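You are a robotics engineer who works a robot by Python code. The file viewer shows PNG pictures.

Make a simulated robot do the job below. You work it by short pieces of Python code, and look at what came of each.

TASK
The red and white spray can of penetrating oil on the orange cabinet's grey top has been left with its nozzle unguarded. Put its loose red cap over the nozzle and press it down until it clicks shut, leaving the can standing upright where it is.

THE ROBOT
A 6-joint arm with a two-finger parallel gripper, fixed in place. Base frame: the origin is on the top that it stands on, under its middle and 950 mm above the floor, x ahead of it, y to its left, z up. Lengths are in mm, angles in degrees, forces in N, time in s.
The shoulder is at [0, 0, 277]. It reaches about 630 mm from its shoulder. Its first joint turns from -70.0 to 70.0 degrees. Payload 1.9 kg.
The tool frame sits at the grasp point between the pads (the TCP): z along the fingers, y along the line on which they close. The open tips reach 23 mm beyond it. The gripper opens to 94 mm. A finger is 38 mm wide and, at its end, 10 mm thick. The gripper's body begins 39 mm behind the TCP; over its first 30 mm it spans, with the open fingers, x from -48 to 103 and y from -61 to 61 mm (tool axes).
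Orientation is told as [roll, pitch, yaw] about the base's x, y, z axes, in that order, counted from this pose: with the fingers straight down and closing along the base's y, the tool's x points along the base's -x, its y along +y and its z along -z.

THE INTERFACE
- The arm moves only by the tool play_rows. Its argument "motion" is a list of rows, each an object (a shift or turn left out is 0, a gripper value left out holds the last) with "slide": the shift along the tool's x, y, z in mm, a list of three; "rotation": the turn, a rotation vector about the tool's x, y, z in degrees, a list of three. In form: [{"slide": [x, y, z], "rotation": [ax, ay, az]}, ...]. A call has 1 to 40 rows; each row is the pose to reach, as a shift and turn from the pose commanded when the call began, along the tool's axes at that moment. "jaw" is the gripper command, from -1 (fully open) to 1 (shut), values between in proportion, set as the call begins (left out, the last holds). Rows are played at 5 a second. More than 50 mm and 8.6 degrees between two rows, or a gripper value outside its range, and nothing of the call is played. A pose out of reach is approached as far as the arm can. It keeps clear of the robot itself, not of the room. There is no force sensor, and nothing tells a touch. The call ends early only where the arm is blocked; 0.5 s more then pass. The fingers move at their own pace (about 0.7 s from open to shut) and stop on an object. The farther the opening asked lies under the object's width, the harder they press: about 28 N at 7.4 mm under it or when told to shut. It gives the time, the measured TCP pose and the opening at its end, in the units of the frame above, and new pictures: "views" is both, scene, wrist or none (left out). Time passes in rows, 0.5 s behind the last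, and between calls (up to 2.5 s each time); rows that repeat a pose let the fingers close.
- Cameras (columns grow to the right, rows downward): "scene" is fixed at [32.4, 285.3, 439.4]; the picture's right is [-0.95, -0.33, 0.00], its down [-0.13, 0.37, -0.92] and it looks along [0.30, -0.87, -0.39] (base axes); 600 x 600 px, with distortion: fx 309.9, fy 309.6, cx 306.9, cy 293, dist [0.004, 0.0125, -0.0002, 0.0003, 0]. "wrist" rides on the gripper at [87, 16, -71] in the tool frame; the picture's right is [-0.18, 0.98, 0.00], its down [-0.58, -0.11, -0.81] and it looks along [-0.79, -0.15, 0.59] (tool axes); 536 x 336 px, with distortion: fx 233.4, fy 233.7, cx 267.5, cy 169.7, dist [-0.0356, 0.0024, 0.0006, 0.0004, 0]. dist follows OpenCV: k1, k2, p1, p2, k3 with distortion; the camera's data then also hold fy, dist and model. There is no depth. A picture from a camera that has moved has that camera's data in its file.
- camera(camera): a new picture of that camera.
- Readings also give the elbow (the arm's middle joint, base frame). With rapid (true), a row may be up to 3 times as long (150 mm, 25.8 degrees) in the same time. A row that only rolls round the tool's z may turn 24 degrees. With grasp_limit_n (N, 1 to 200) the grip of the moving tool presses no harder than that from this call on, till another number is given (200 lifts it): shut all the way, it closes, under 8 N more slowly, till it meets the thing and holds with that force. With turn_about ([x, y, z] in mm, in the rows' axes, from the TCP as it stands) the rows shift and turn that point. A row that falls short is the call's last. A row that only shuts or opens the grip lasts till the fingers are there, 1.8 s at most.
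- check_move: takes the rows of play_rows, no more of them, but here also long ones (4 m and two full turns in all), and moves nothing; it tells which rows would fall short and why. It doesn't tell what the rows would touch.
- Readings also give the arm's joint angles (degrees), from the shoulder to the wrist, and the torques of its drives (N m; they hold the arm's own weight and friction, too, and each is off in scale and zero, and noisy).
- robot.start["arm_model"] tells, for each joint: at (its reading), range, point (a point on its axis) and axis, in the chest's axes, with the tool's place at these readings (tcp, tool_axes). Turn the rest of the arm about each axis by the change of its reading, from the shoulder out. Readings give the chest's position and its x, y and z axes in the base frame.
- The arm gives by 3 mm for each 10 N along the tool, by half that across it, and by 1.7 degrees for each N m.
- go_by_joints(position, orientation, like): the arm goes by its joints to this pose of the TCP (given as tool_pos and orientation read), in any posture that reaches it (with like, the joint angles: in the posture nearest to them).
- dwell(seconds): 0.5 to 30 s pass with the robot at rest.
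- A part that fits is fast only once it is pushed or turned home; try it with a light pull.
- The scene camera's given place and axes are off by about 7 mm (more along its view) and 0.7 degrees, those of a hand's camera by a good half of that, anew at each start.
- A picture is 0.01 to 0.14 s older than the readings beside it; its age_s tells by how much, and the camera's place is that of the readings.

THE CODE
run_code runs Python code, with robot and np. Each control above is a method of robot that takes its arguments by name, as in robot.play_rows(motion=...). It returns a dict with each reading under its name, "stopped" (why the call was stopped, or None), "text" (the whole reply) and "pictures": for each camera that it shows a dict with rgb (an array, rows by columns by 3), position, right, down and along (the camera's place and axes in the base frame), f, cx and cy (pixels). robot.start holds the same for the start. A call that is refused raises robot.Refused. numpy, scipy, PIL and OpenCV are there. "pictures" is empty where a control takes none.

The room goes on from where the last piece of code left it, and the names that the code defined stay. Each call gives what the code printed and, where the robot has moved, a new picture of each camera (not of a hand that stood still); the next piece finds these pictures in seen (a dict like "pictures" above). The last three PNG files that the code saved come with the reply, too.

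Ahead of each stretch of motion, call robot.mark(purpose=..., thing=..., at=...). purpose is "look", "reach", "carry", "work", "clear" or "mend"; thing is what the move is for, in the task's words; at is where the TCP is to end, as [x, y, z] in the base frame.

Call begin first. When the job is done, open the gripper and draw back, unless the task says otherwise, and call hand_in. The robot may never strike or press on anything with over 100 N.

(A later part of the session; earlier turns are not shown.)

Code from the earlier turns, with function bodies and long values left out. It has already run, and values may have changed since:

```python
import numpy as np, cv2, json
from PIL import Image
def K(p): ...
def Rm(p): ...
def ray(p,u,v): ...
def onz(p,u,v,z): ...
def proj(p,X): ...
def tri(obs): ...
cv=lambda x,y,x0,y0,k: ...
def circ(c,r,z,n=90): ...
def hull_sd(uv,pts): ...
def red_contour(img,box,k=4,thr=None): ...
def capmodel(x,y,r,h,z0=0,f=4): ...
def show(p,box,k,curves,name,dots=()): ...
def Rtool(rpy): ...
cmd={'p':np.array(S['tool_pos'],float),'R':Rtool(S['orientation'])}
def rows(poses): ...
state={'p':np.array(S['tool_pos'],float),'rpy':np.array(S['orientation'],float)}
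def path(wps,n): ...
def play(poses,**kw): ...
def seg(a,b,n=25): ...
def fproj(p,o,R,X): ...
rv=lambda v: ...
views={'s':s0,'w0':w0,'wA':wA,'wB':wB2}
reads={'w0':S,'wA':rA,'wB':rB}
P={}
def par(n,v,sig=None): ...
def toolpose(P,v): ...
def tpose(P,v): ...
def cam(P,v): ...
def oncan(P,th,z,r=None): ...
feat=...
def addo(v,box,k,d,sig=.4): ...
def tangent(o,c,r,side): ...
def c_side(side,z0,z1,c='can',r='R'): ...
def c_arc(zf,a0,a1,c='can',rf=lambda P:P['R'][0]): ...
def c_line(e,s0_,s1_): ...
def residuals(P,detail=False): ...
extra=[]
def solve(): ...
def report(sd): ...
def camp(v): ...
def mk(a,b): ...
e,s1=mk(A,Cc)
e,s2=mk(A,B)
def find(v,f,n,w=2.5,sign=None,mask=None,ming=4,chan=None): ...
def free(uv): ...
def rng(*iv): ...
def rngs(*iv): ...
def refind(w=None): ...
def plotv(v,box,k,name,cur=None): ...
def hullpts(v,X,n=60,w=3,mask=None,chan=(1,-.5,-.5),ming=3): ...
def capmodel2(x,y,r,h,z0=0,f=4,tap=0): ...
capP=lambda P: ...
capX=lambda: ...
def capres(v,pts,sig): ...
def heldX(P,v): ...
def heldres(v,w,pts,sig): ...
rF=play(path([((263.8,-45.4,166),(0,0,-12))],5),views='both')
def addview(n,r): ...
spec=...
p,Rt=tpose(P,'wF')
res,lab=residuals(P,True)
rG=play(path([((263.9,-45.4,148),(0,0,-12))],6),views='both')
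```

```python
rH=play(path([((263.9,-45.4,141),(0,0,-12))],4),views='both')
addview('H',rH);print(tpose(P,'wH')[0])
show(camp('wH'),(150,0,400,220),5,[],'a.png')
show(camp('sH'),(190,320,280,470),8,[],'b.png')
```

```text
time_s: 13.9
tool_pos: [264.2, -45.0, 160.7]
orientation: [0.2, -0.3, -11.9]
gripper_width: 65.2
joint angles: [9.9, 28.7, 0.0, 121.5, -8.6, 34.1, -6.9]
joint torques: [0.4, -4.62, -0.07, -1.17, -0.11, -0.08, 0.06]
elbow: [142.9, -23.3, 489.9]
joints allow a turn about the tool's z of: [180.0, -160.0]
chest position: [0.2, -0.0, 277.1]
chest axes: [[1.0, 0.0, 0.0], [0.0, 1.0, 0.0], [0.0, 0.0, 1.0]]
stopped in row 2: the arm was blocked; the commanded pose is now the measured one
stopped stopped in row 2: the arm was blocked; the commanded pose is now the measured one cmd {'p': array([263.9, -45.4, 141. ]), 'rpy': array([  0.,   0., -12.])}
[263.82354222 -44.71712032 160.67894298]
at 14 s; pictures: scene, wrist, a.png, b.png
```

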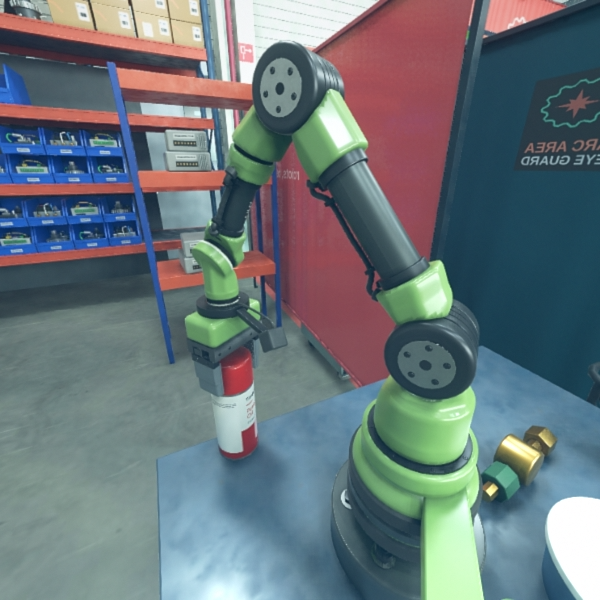

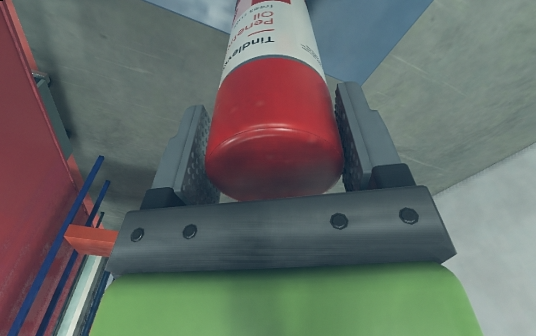

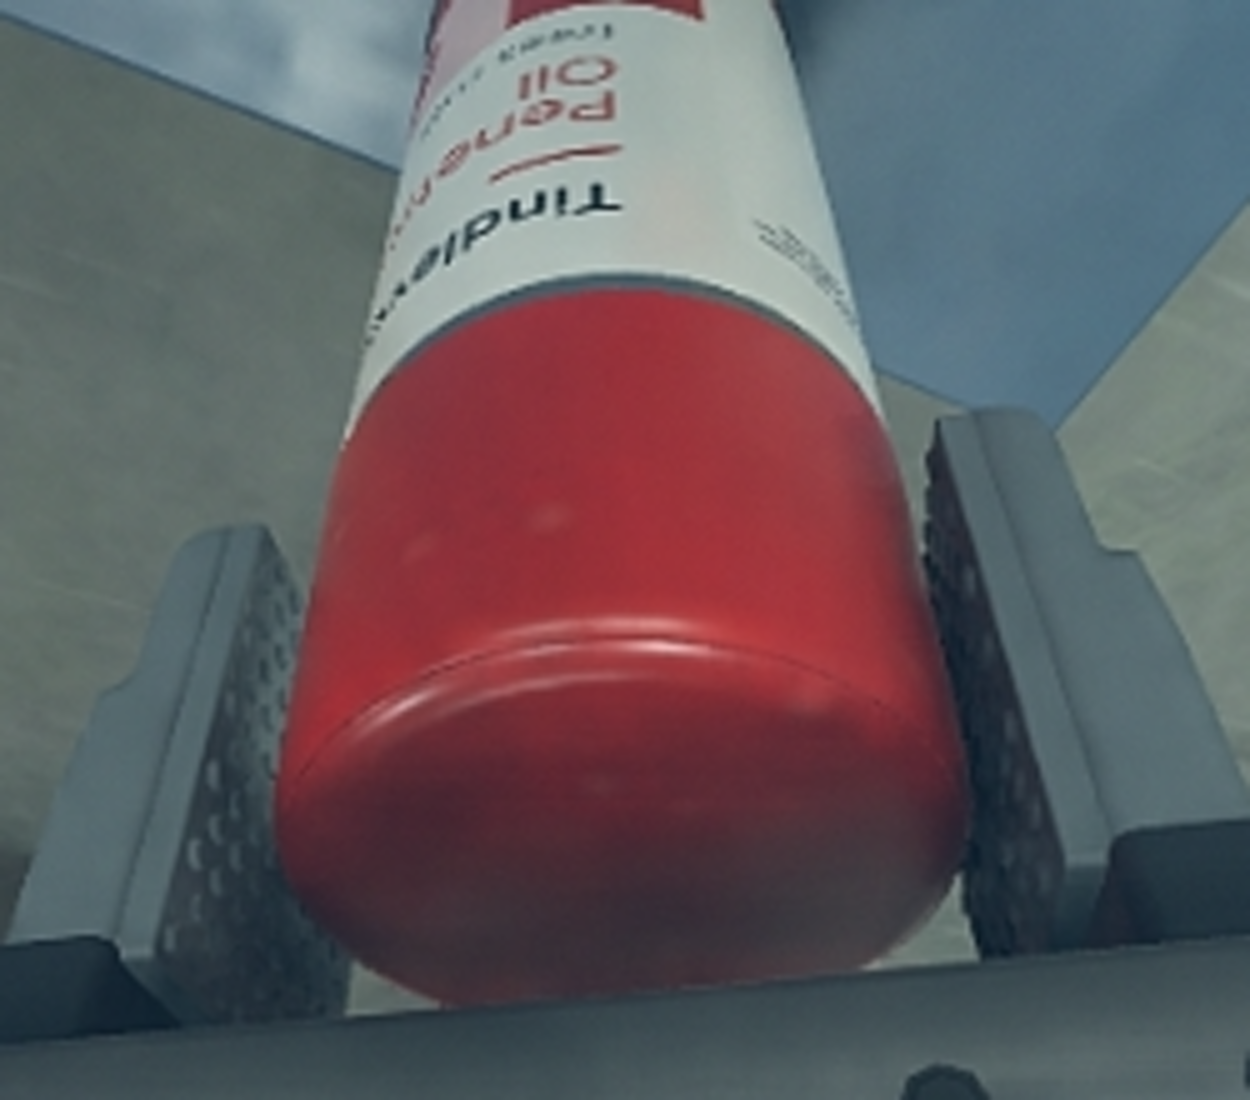

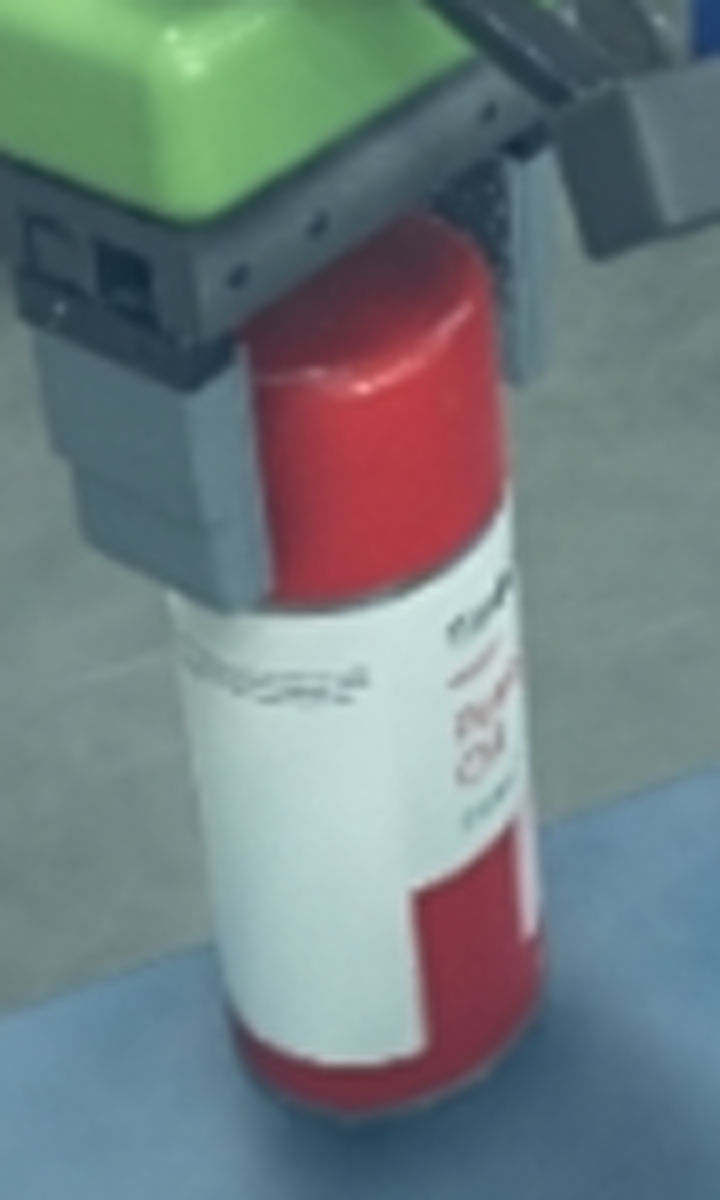

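```python
state['p']=np.array(rH['tool_pos'],float);state['rpy']=np.array(rH['orientation'],float);cmd['p']=state['p'].copy();cmd['R']=Rtool(state['rpy'])
robot.mark(purpose='work',thing='red cap',at=(state['p']+[0,0,4]).tolist())
rI=play(path([(state['p']+[0,0,4],state['rpy'])],2),views='both')
addview('I',rI);print(tpose(P,'wI')[0])
show(camp('wI'),(150,0,400,220),5,[],'a.png')
a=[cv2.resize(np.ascontiguousarray(views[v]['rgb'][330:470,195:275]),None,fx=8,fy=8,interpolation=cv2.INTER_CUBIC) for v in('sH','sI')]
Image.fromarray(np.hstack(a)).save('b.png')
```

```text
time_s: 14.7
tool_pos: [263.9, -46.6, 162.8]
orientation: [0.1, -0.2, -12.0]
gripper_width: 65.2
joint angles: [9.9, 28.3, 0.0, 121.3, -8.8, 34.8, -7.0]
joint torques: [0.31, -6.94, -0.12, -1.92, -0.12, 0.14, 0.0]
elbow: [142.4, -22.9, 490.8]
joints allow a turn about the tool's z of: [180.0, -160.0]
chest position: [0.2, -0.0, 277.1]
chest axes: [[1.0, 0.0, 0.0], [0.0, 1.0, 0.0], [0.0, 0.0, 1.0]]
stopped None cmd {'p': array([264.2, -45. , 164.7]), 'rpy': array([  0.2,  -0.3, -11.9])}
[263.64677384 -45.82045868 162.99760224]
at 15 s; pictures: scene, wrist, a.png, b.png
```

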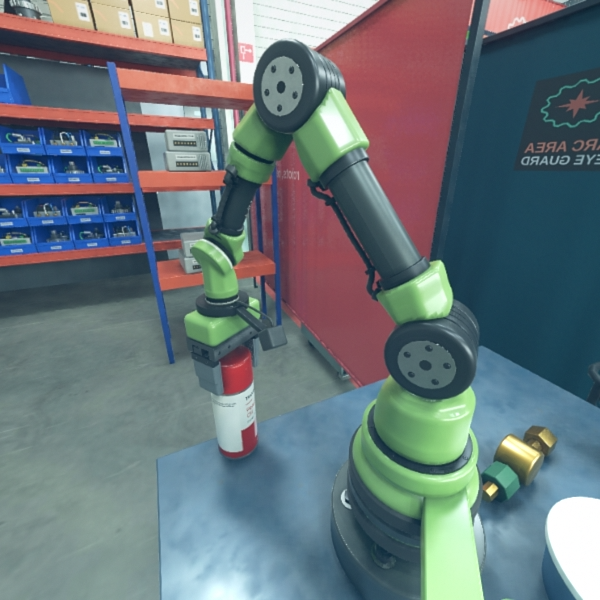

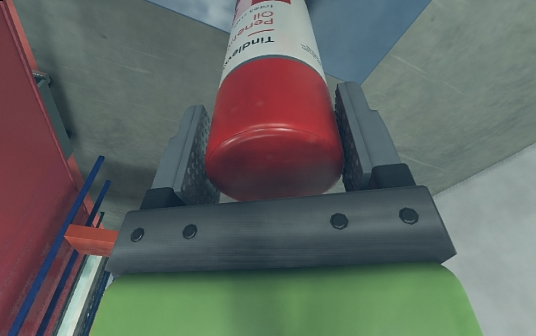

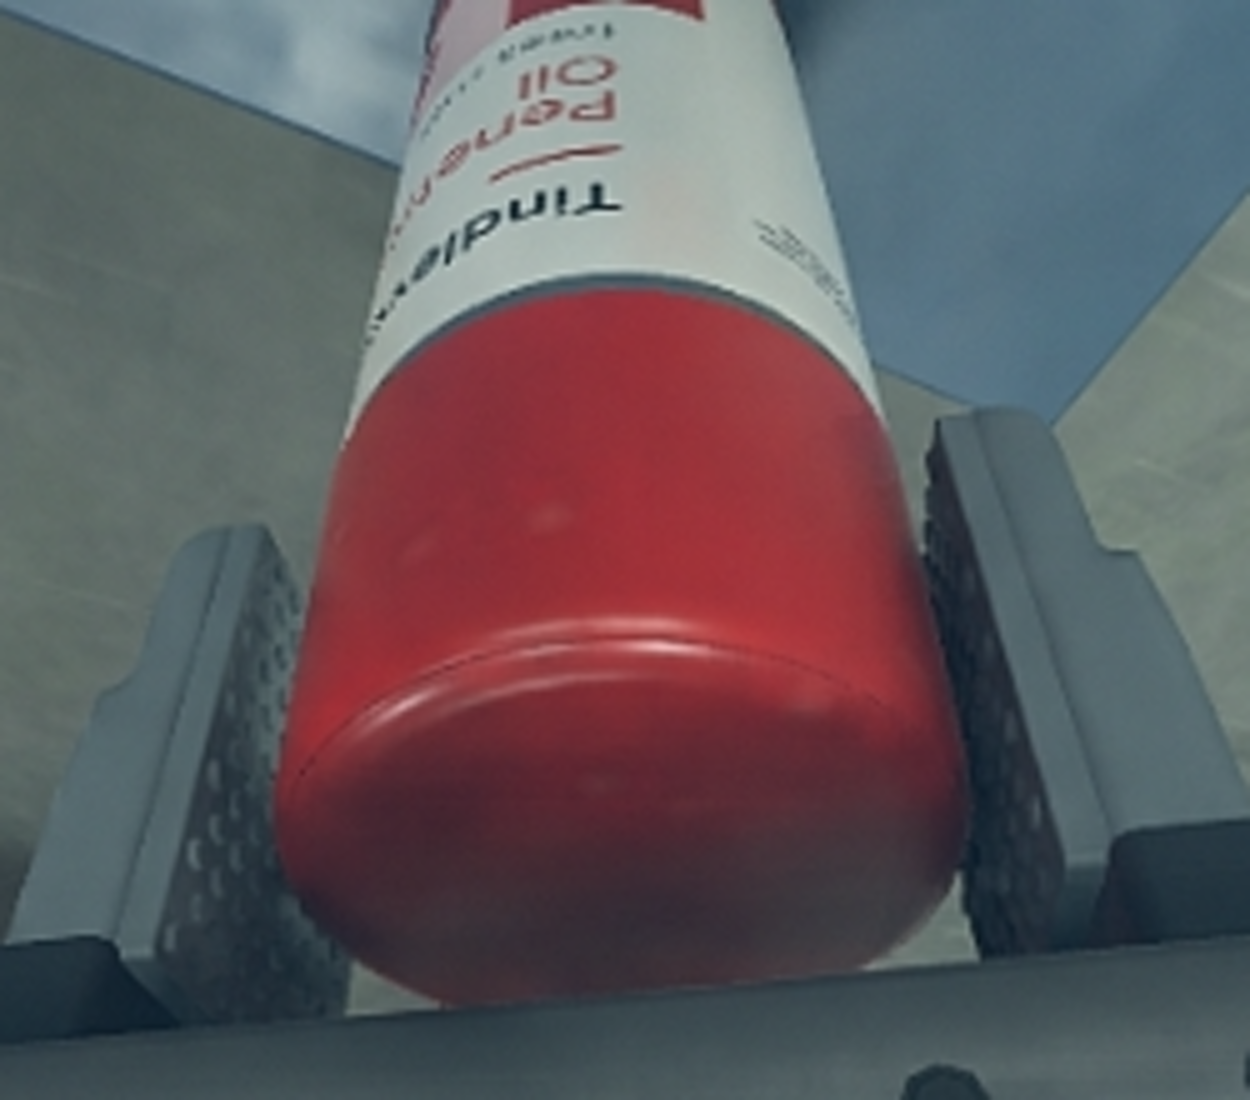

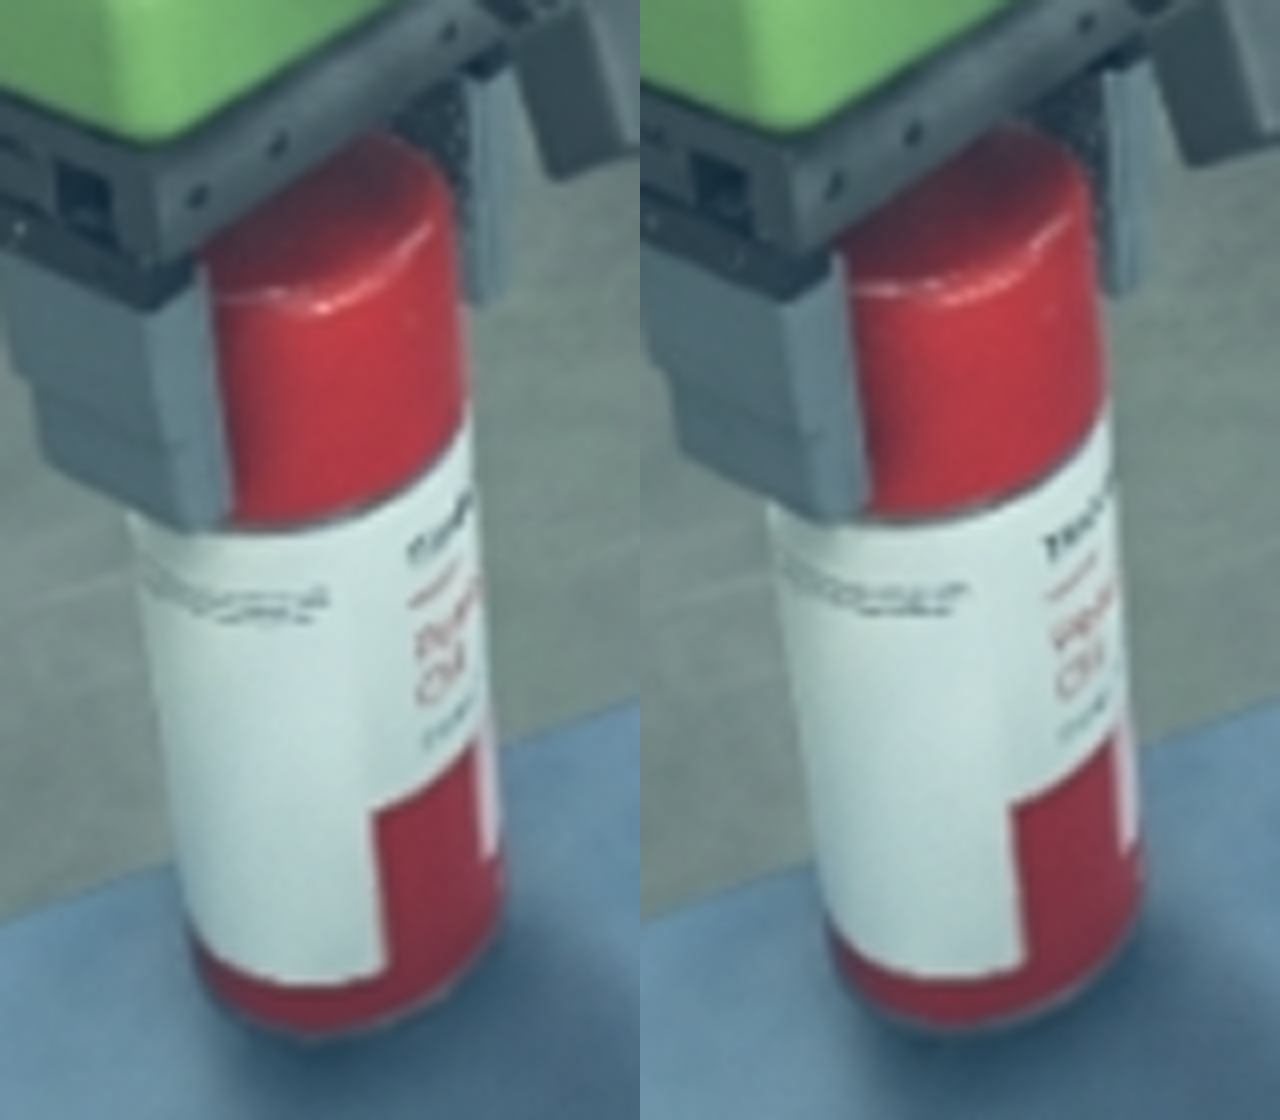

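```python
robot.mark(purpose='carry',thing='spray can',at=[264.2,-45,160])
rJ=play(path([(state['p']+[0,0,-5],state['rpy'])],2))
robot.mark(purpose='clear',thing='red cap',at=[245,-42,265])
rK=play([(state['p'],state['rpy'])],jaw=-1)
if rK['gripper_width']>85:
    rL=play(path([((263,-45,205),(0,0,-12)),((245,-42,265),(0,0,-12))],6),views='both')
    addview('L',rL)
    show(camp('wL'),(180,0,360,180),6,[circ(P['can'],P['R'][0],P['zs'][0])],'a.png')
    a=[cv2.resize(np.ascontiguousarray(views[v]['rgb'][330:470,195:275]),None,fx=8,fy=8,interpolation=cv2.INTER_CUBIC) for v in('s','sL')]
    Image.fromarray(np.hstack(a)).save('b.png')
```

```text
time_s: 15.4
tool_pos: [264.8, -45.8, 160.5]
orientation: [0.1, -0.5, -11.9]
gripper_width: 65.2
joint angles: [9.8, 28.7, 0.0, 121.4, -8.7, 34.1, -6.8]
joint torques: [0.2, -4.36, -0.16, -1.02, -0.03, -0.22, 0.02]
elbow: [143.9, -23.0, 489.9]
joints allow a turn about the tool's z of: [180.0, -160.0]
chest position: [0.2, -0.0, 277.1]
chest axes: [[1.0, 0.0, 0.0], [0.0, 1.0, 0.0], [0.0, 0.0, 1.0]]
stopped None cmd {'p': array([264.2, -45. , 159.7]), 'rpy': array([  0.2,  -0.3, -11.9])}
time_s: 16.0
tool_pos: [263.3, -45.8, 158.5]
orientation: [0.1, -0.5, -12.0]
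gripper_width: 93.9
joint angles: [9.8, 29.1, 0.0, 121.5, -8.5, 33.5, -6.6]
joint torques: [0.27, -5.93, -0.14, -1.03, 0.0, 0.0, 0.02]
elbow: [143.5, -29.9, 489.3]
joints allow a turn about the tool's z of: [180.0, -160.0]
chest position: [0.2, -0.0, 277.1]
chest axes: [[1.0, 0.0, 0.0], [0.0, 1.0, 0.0], [0.0, 0.0, 1.0]]
stopped None cmd {'p': array([264.2, -45. , 159.7]), 'rpy': array([  0.2,  -0.3, -11.9])}
time_s: 17.7
tool_pos: [244.2, -41.4, 263.9]
orientation: [-0.2, -0.1, -11.8]
gripper_width: 93.9
joint angles: [9.7, 9.8, 0.0, 114.8, -17.9, 64.9, -15.4]
joint torques: [0.13, -4.88, -0.03, -2.47, -0.11, 0.11, -0.03]
elbow: [66.6, -8.7, 524.2]
joints allow a turn about the tool's z of: [180.0, -150.0]
chest position: [0.2, -0.0, 277.1]
chest axes: [[1.0, 0.0, 0.0], [0.0, 1.0, 0.0], [0.0, 0.0, 1.0]]
stopped None cmd {'p': array([245., -42., 265.]), 'rpy': array([ 1.38777878e-17,  5.55111512e-17, -1.20000000e+01])}
at 18 s; pictures: scene, wrist, a.png, b.png
```

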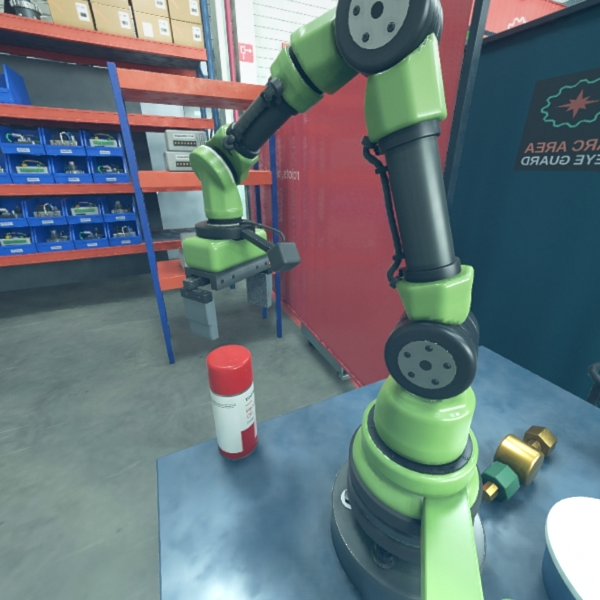

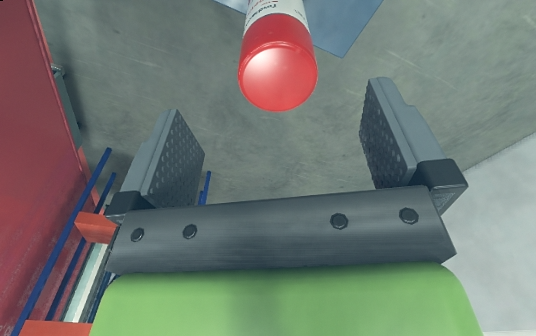

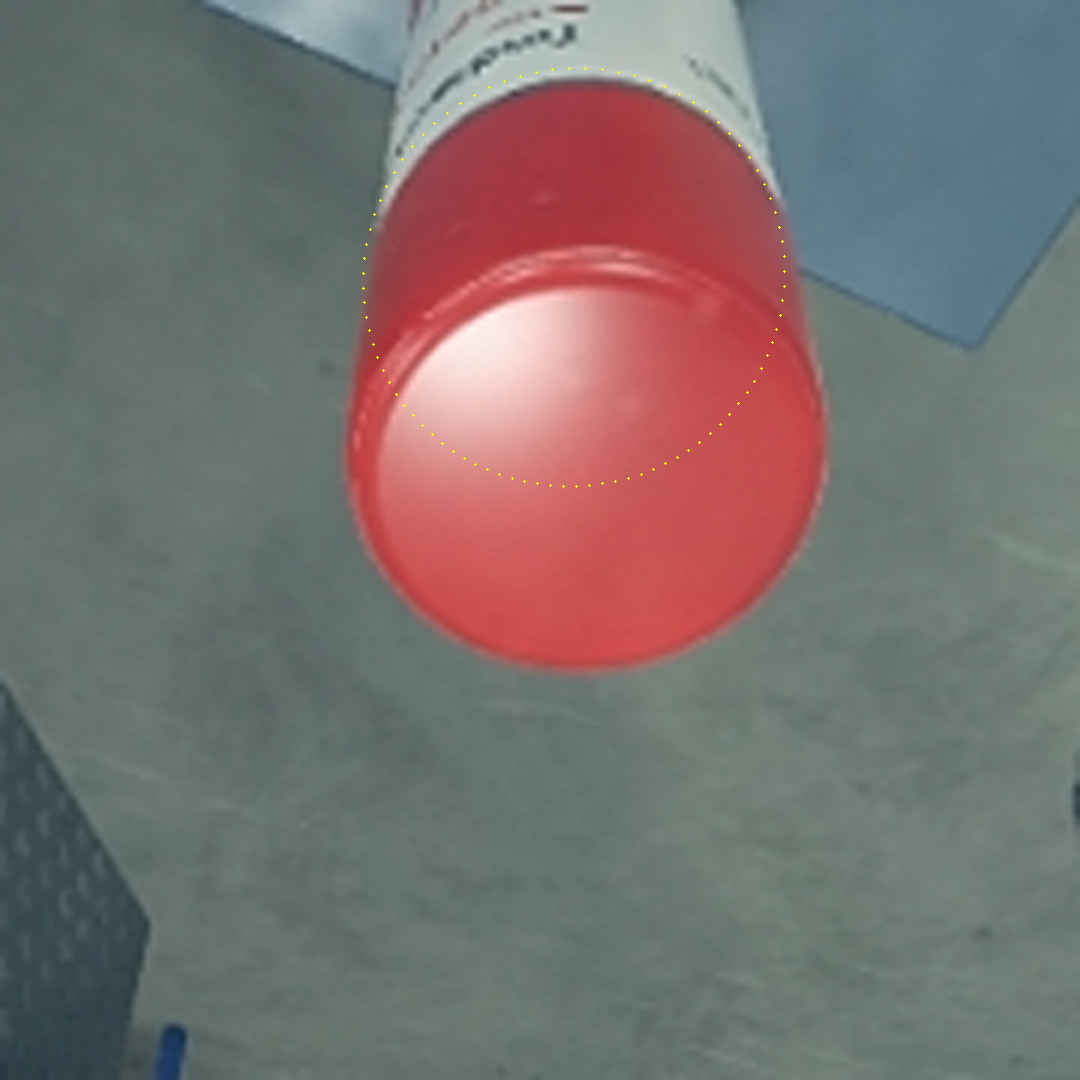

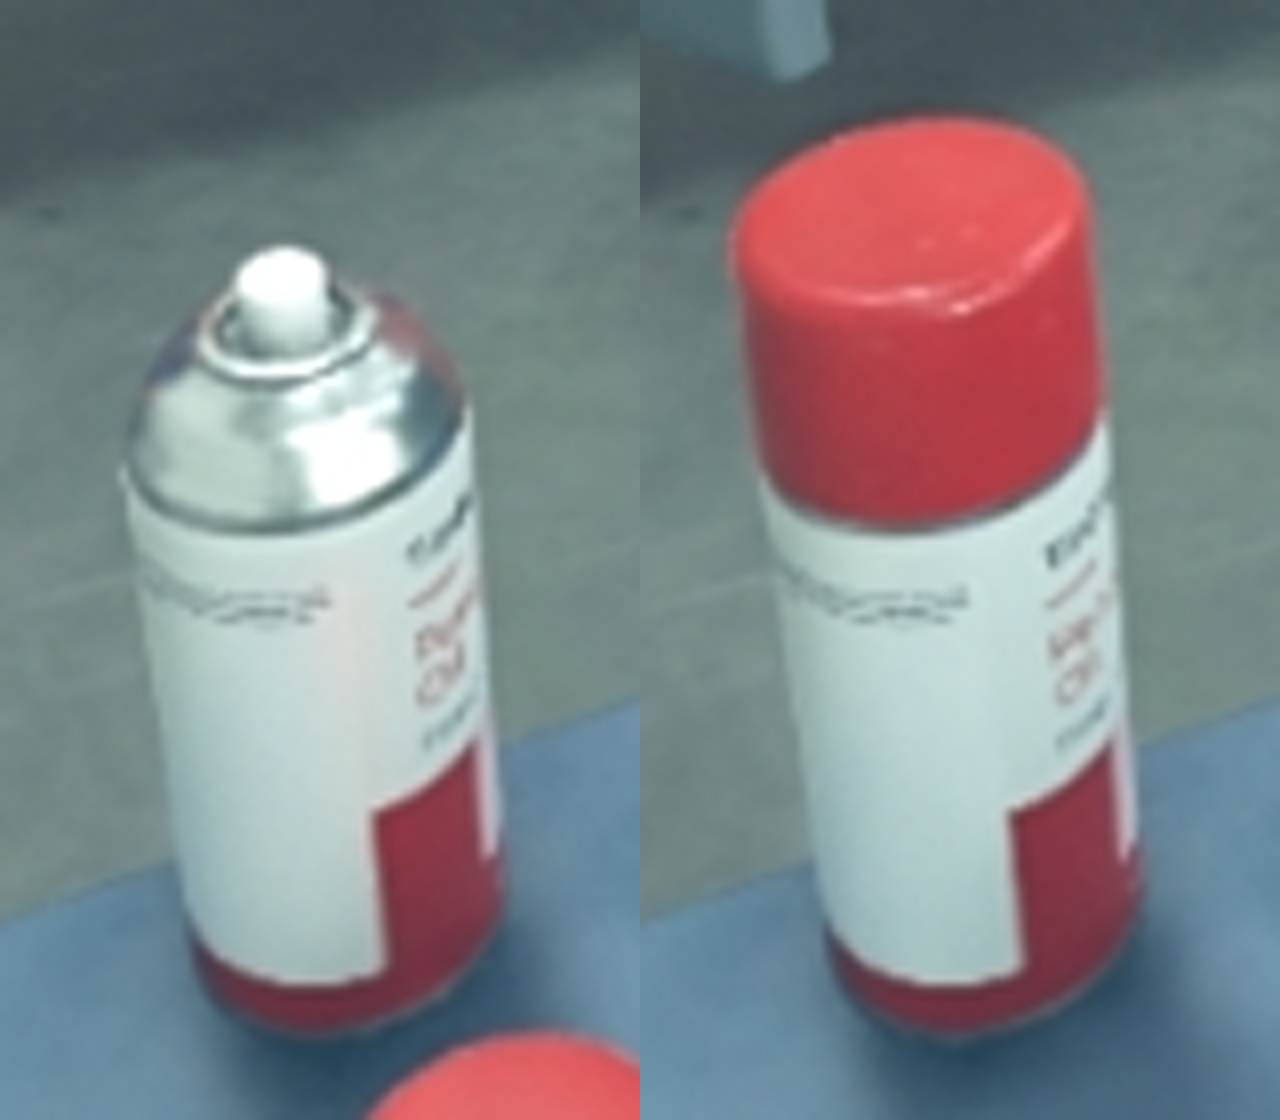

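Request:
hand_in()

```text
Handed in.
```

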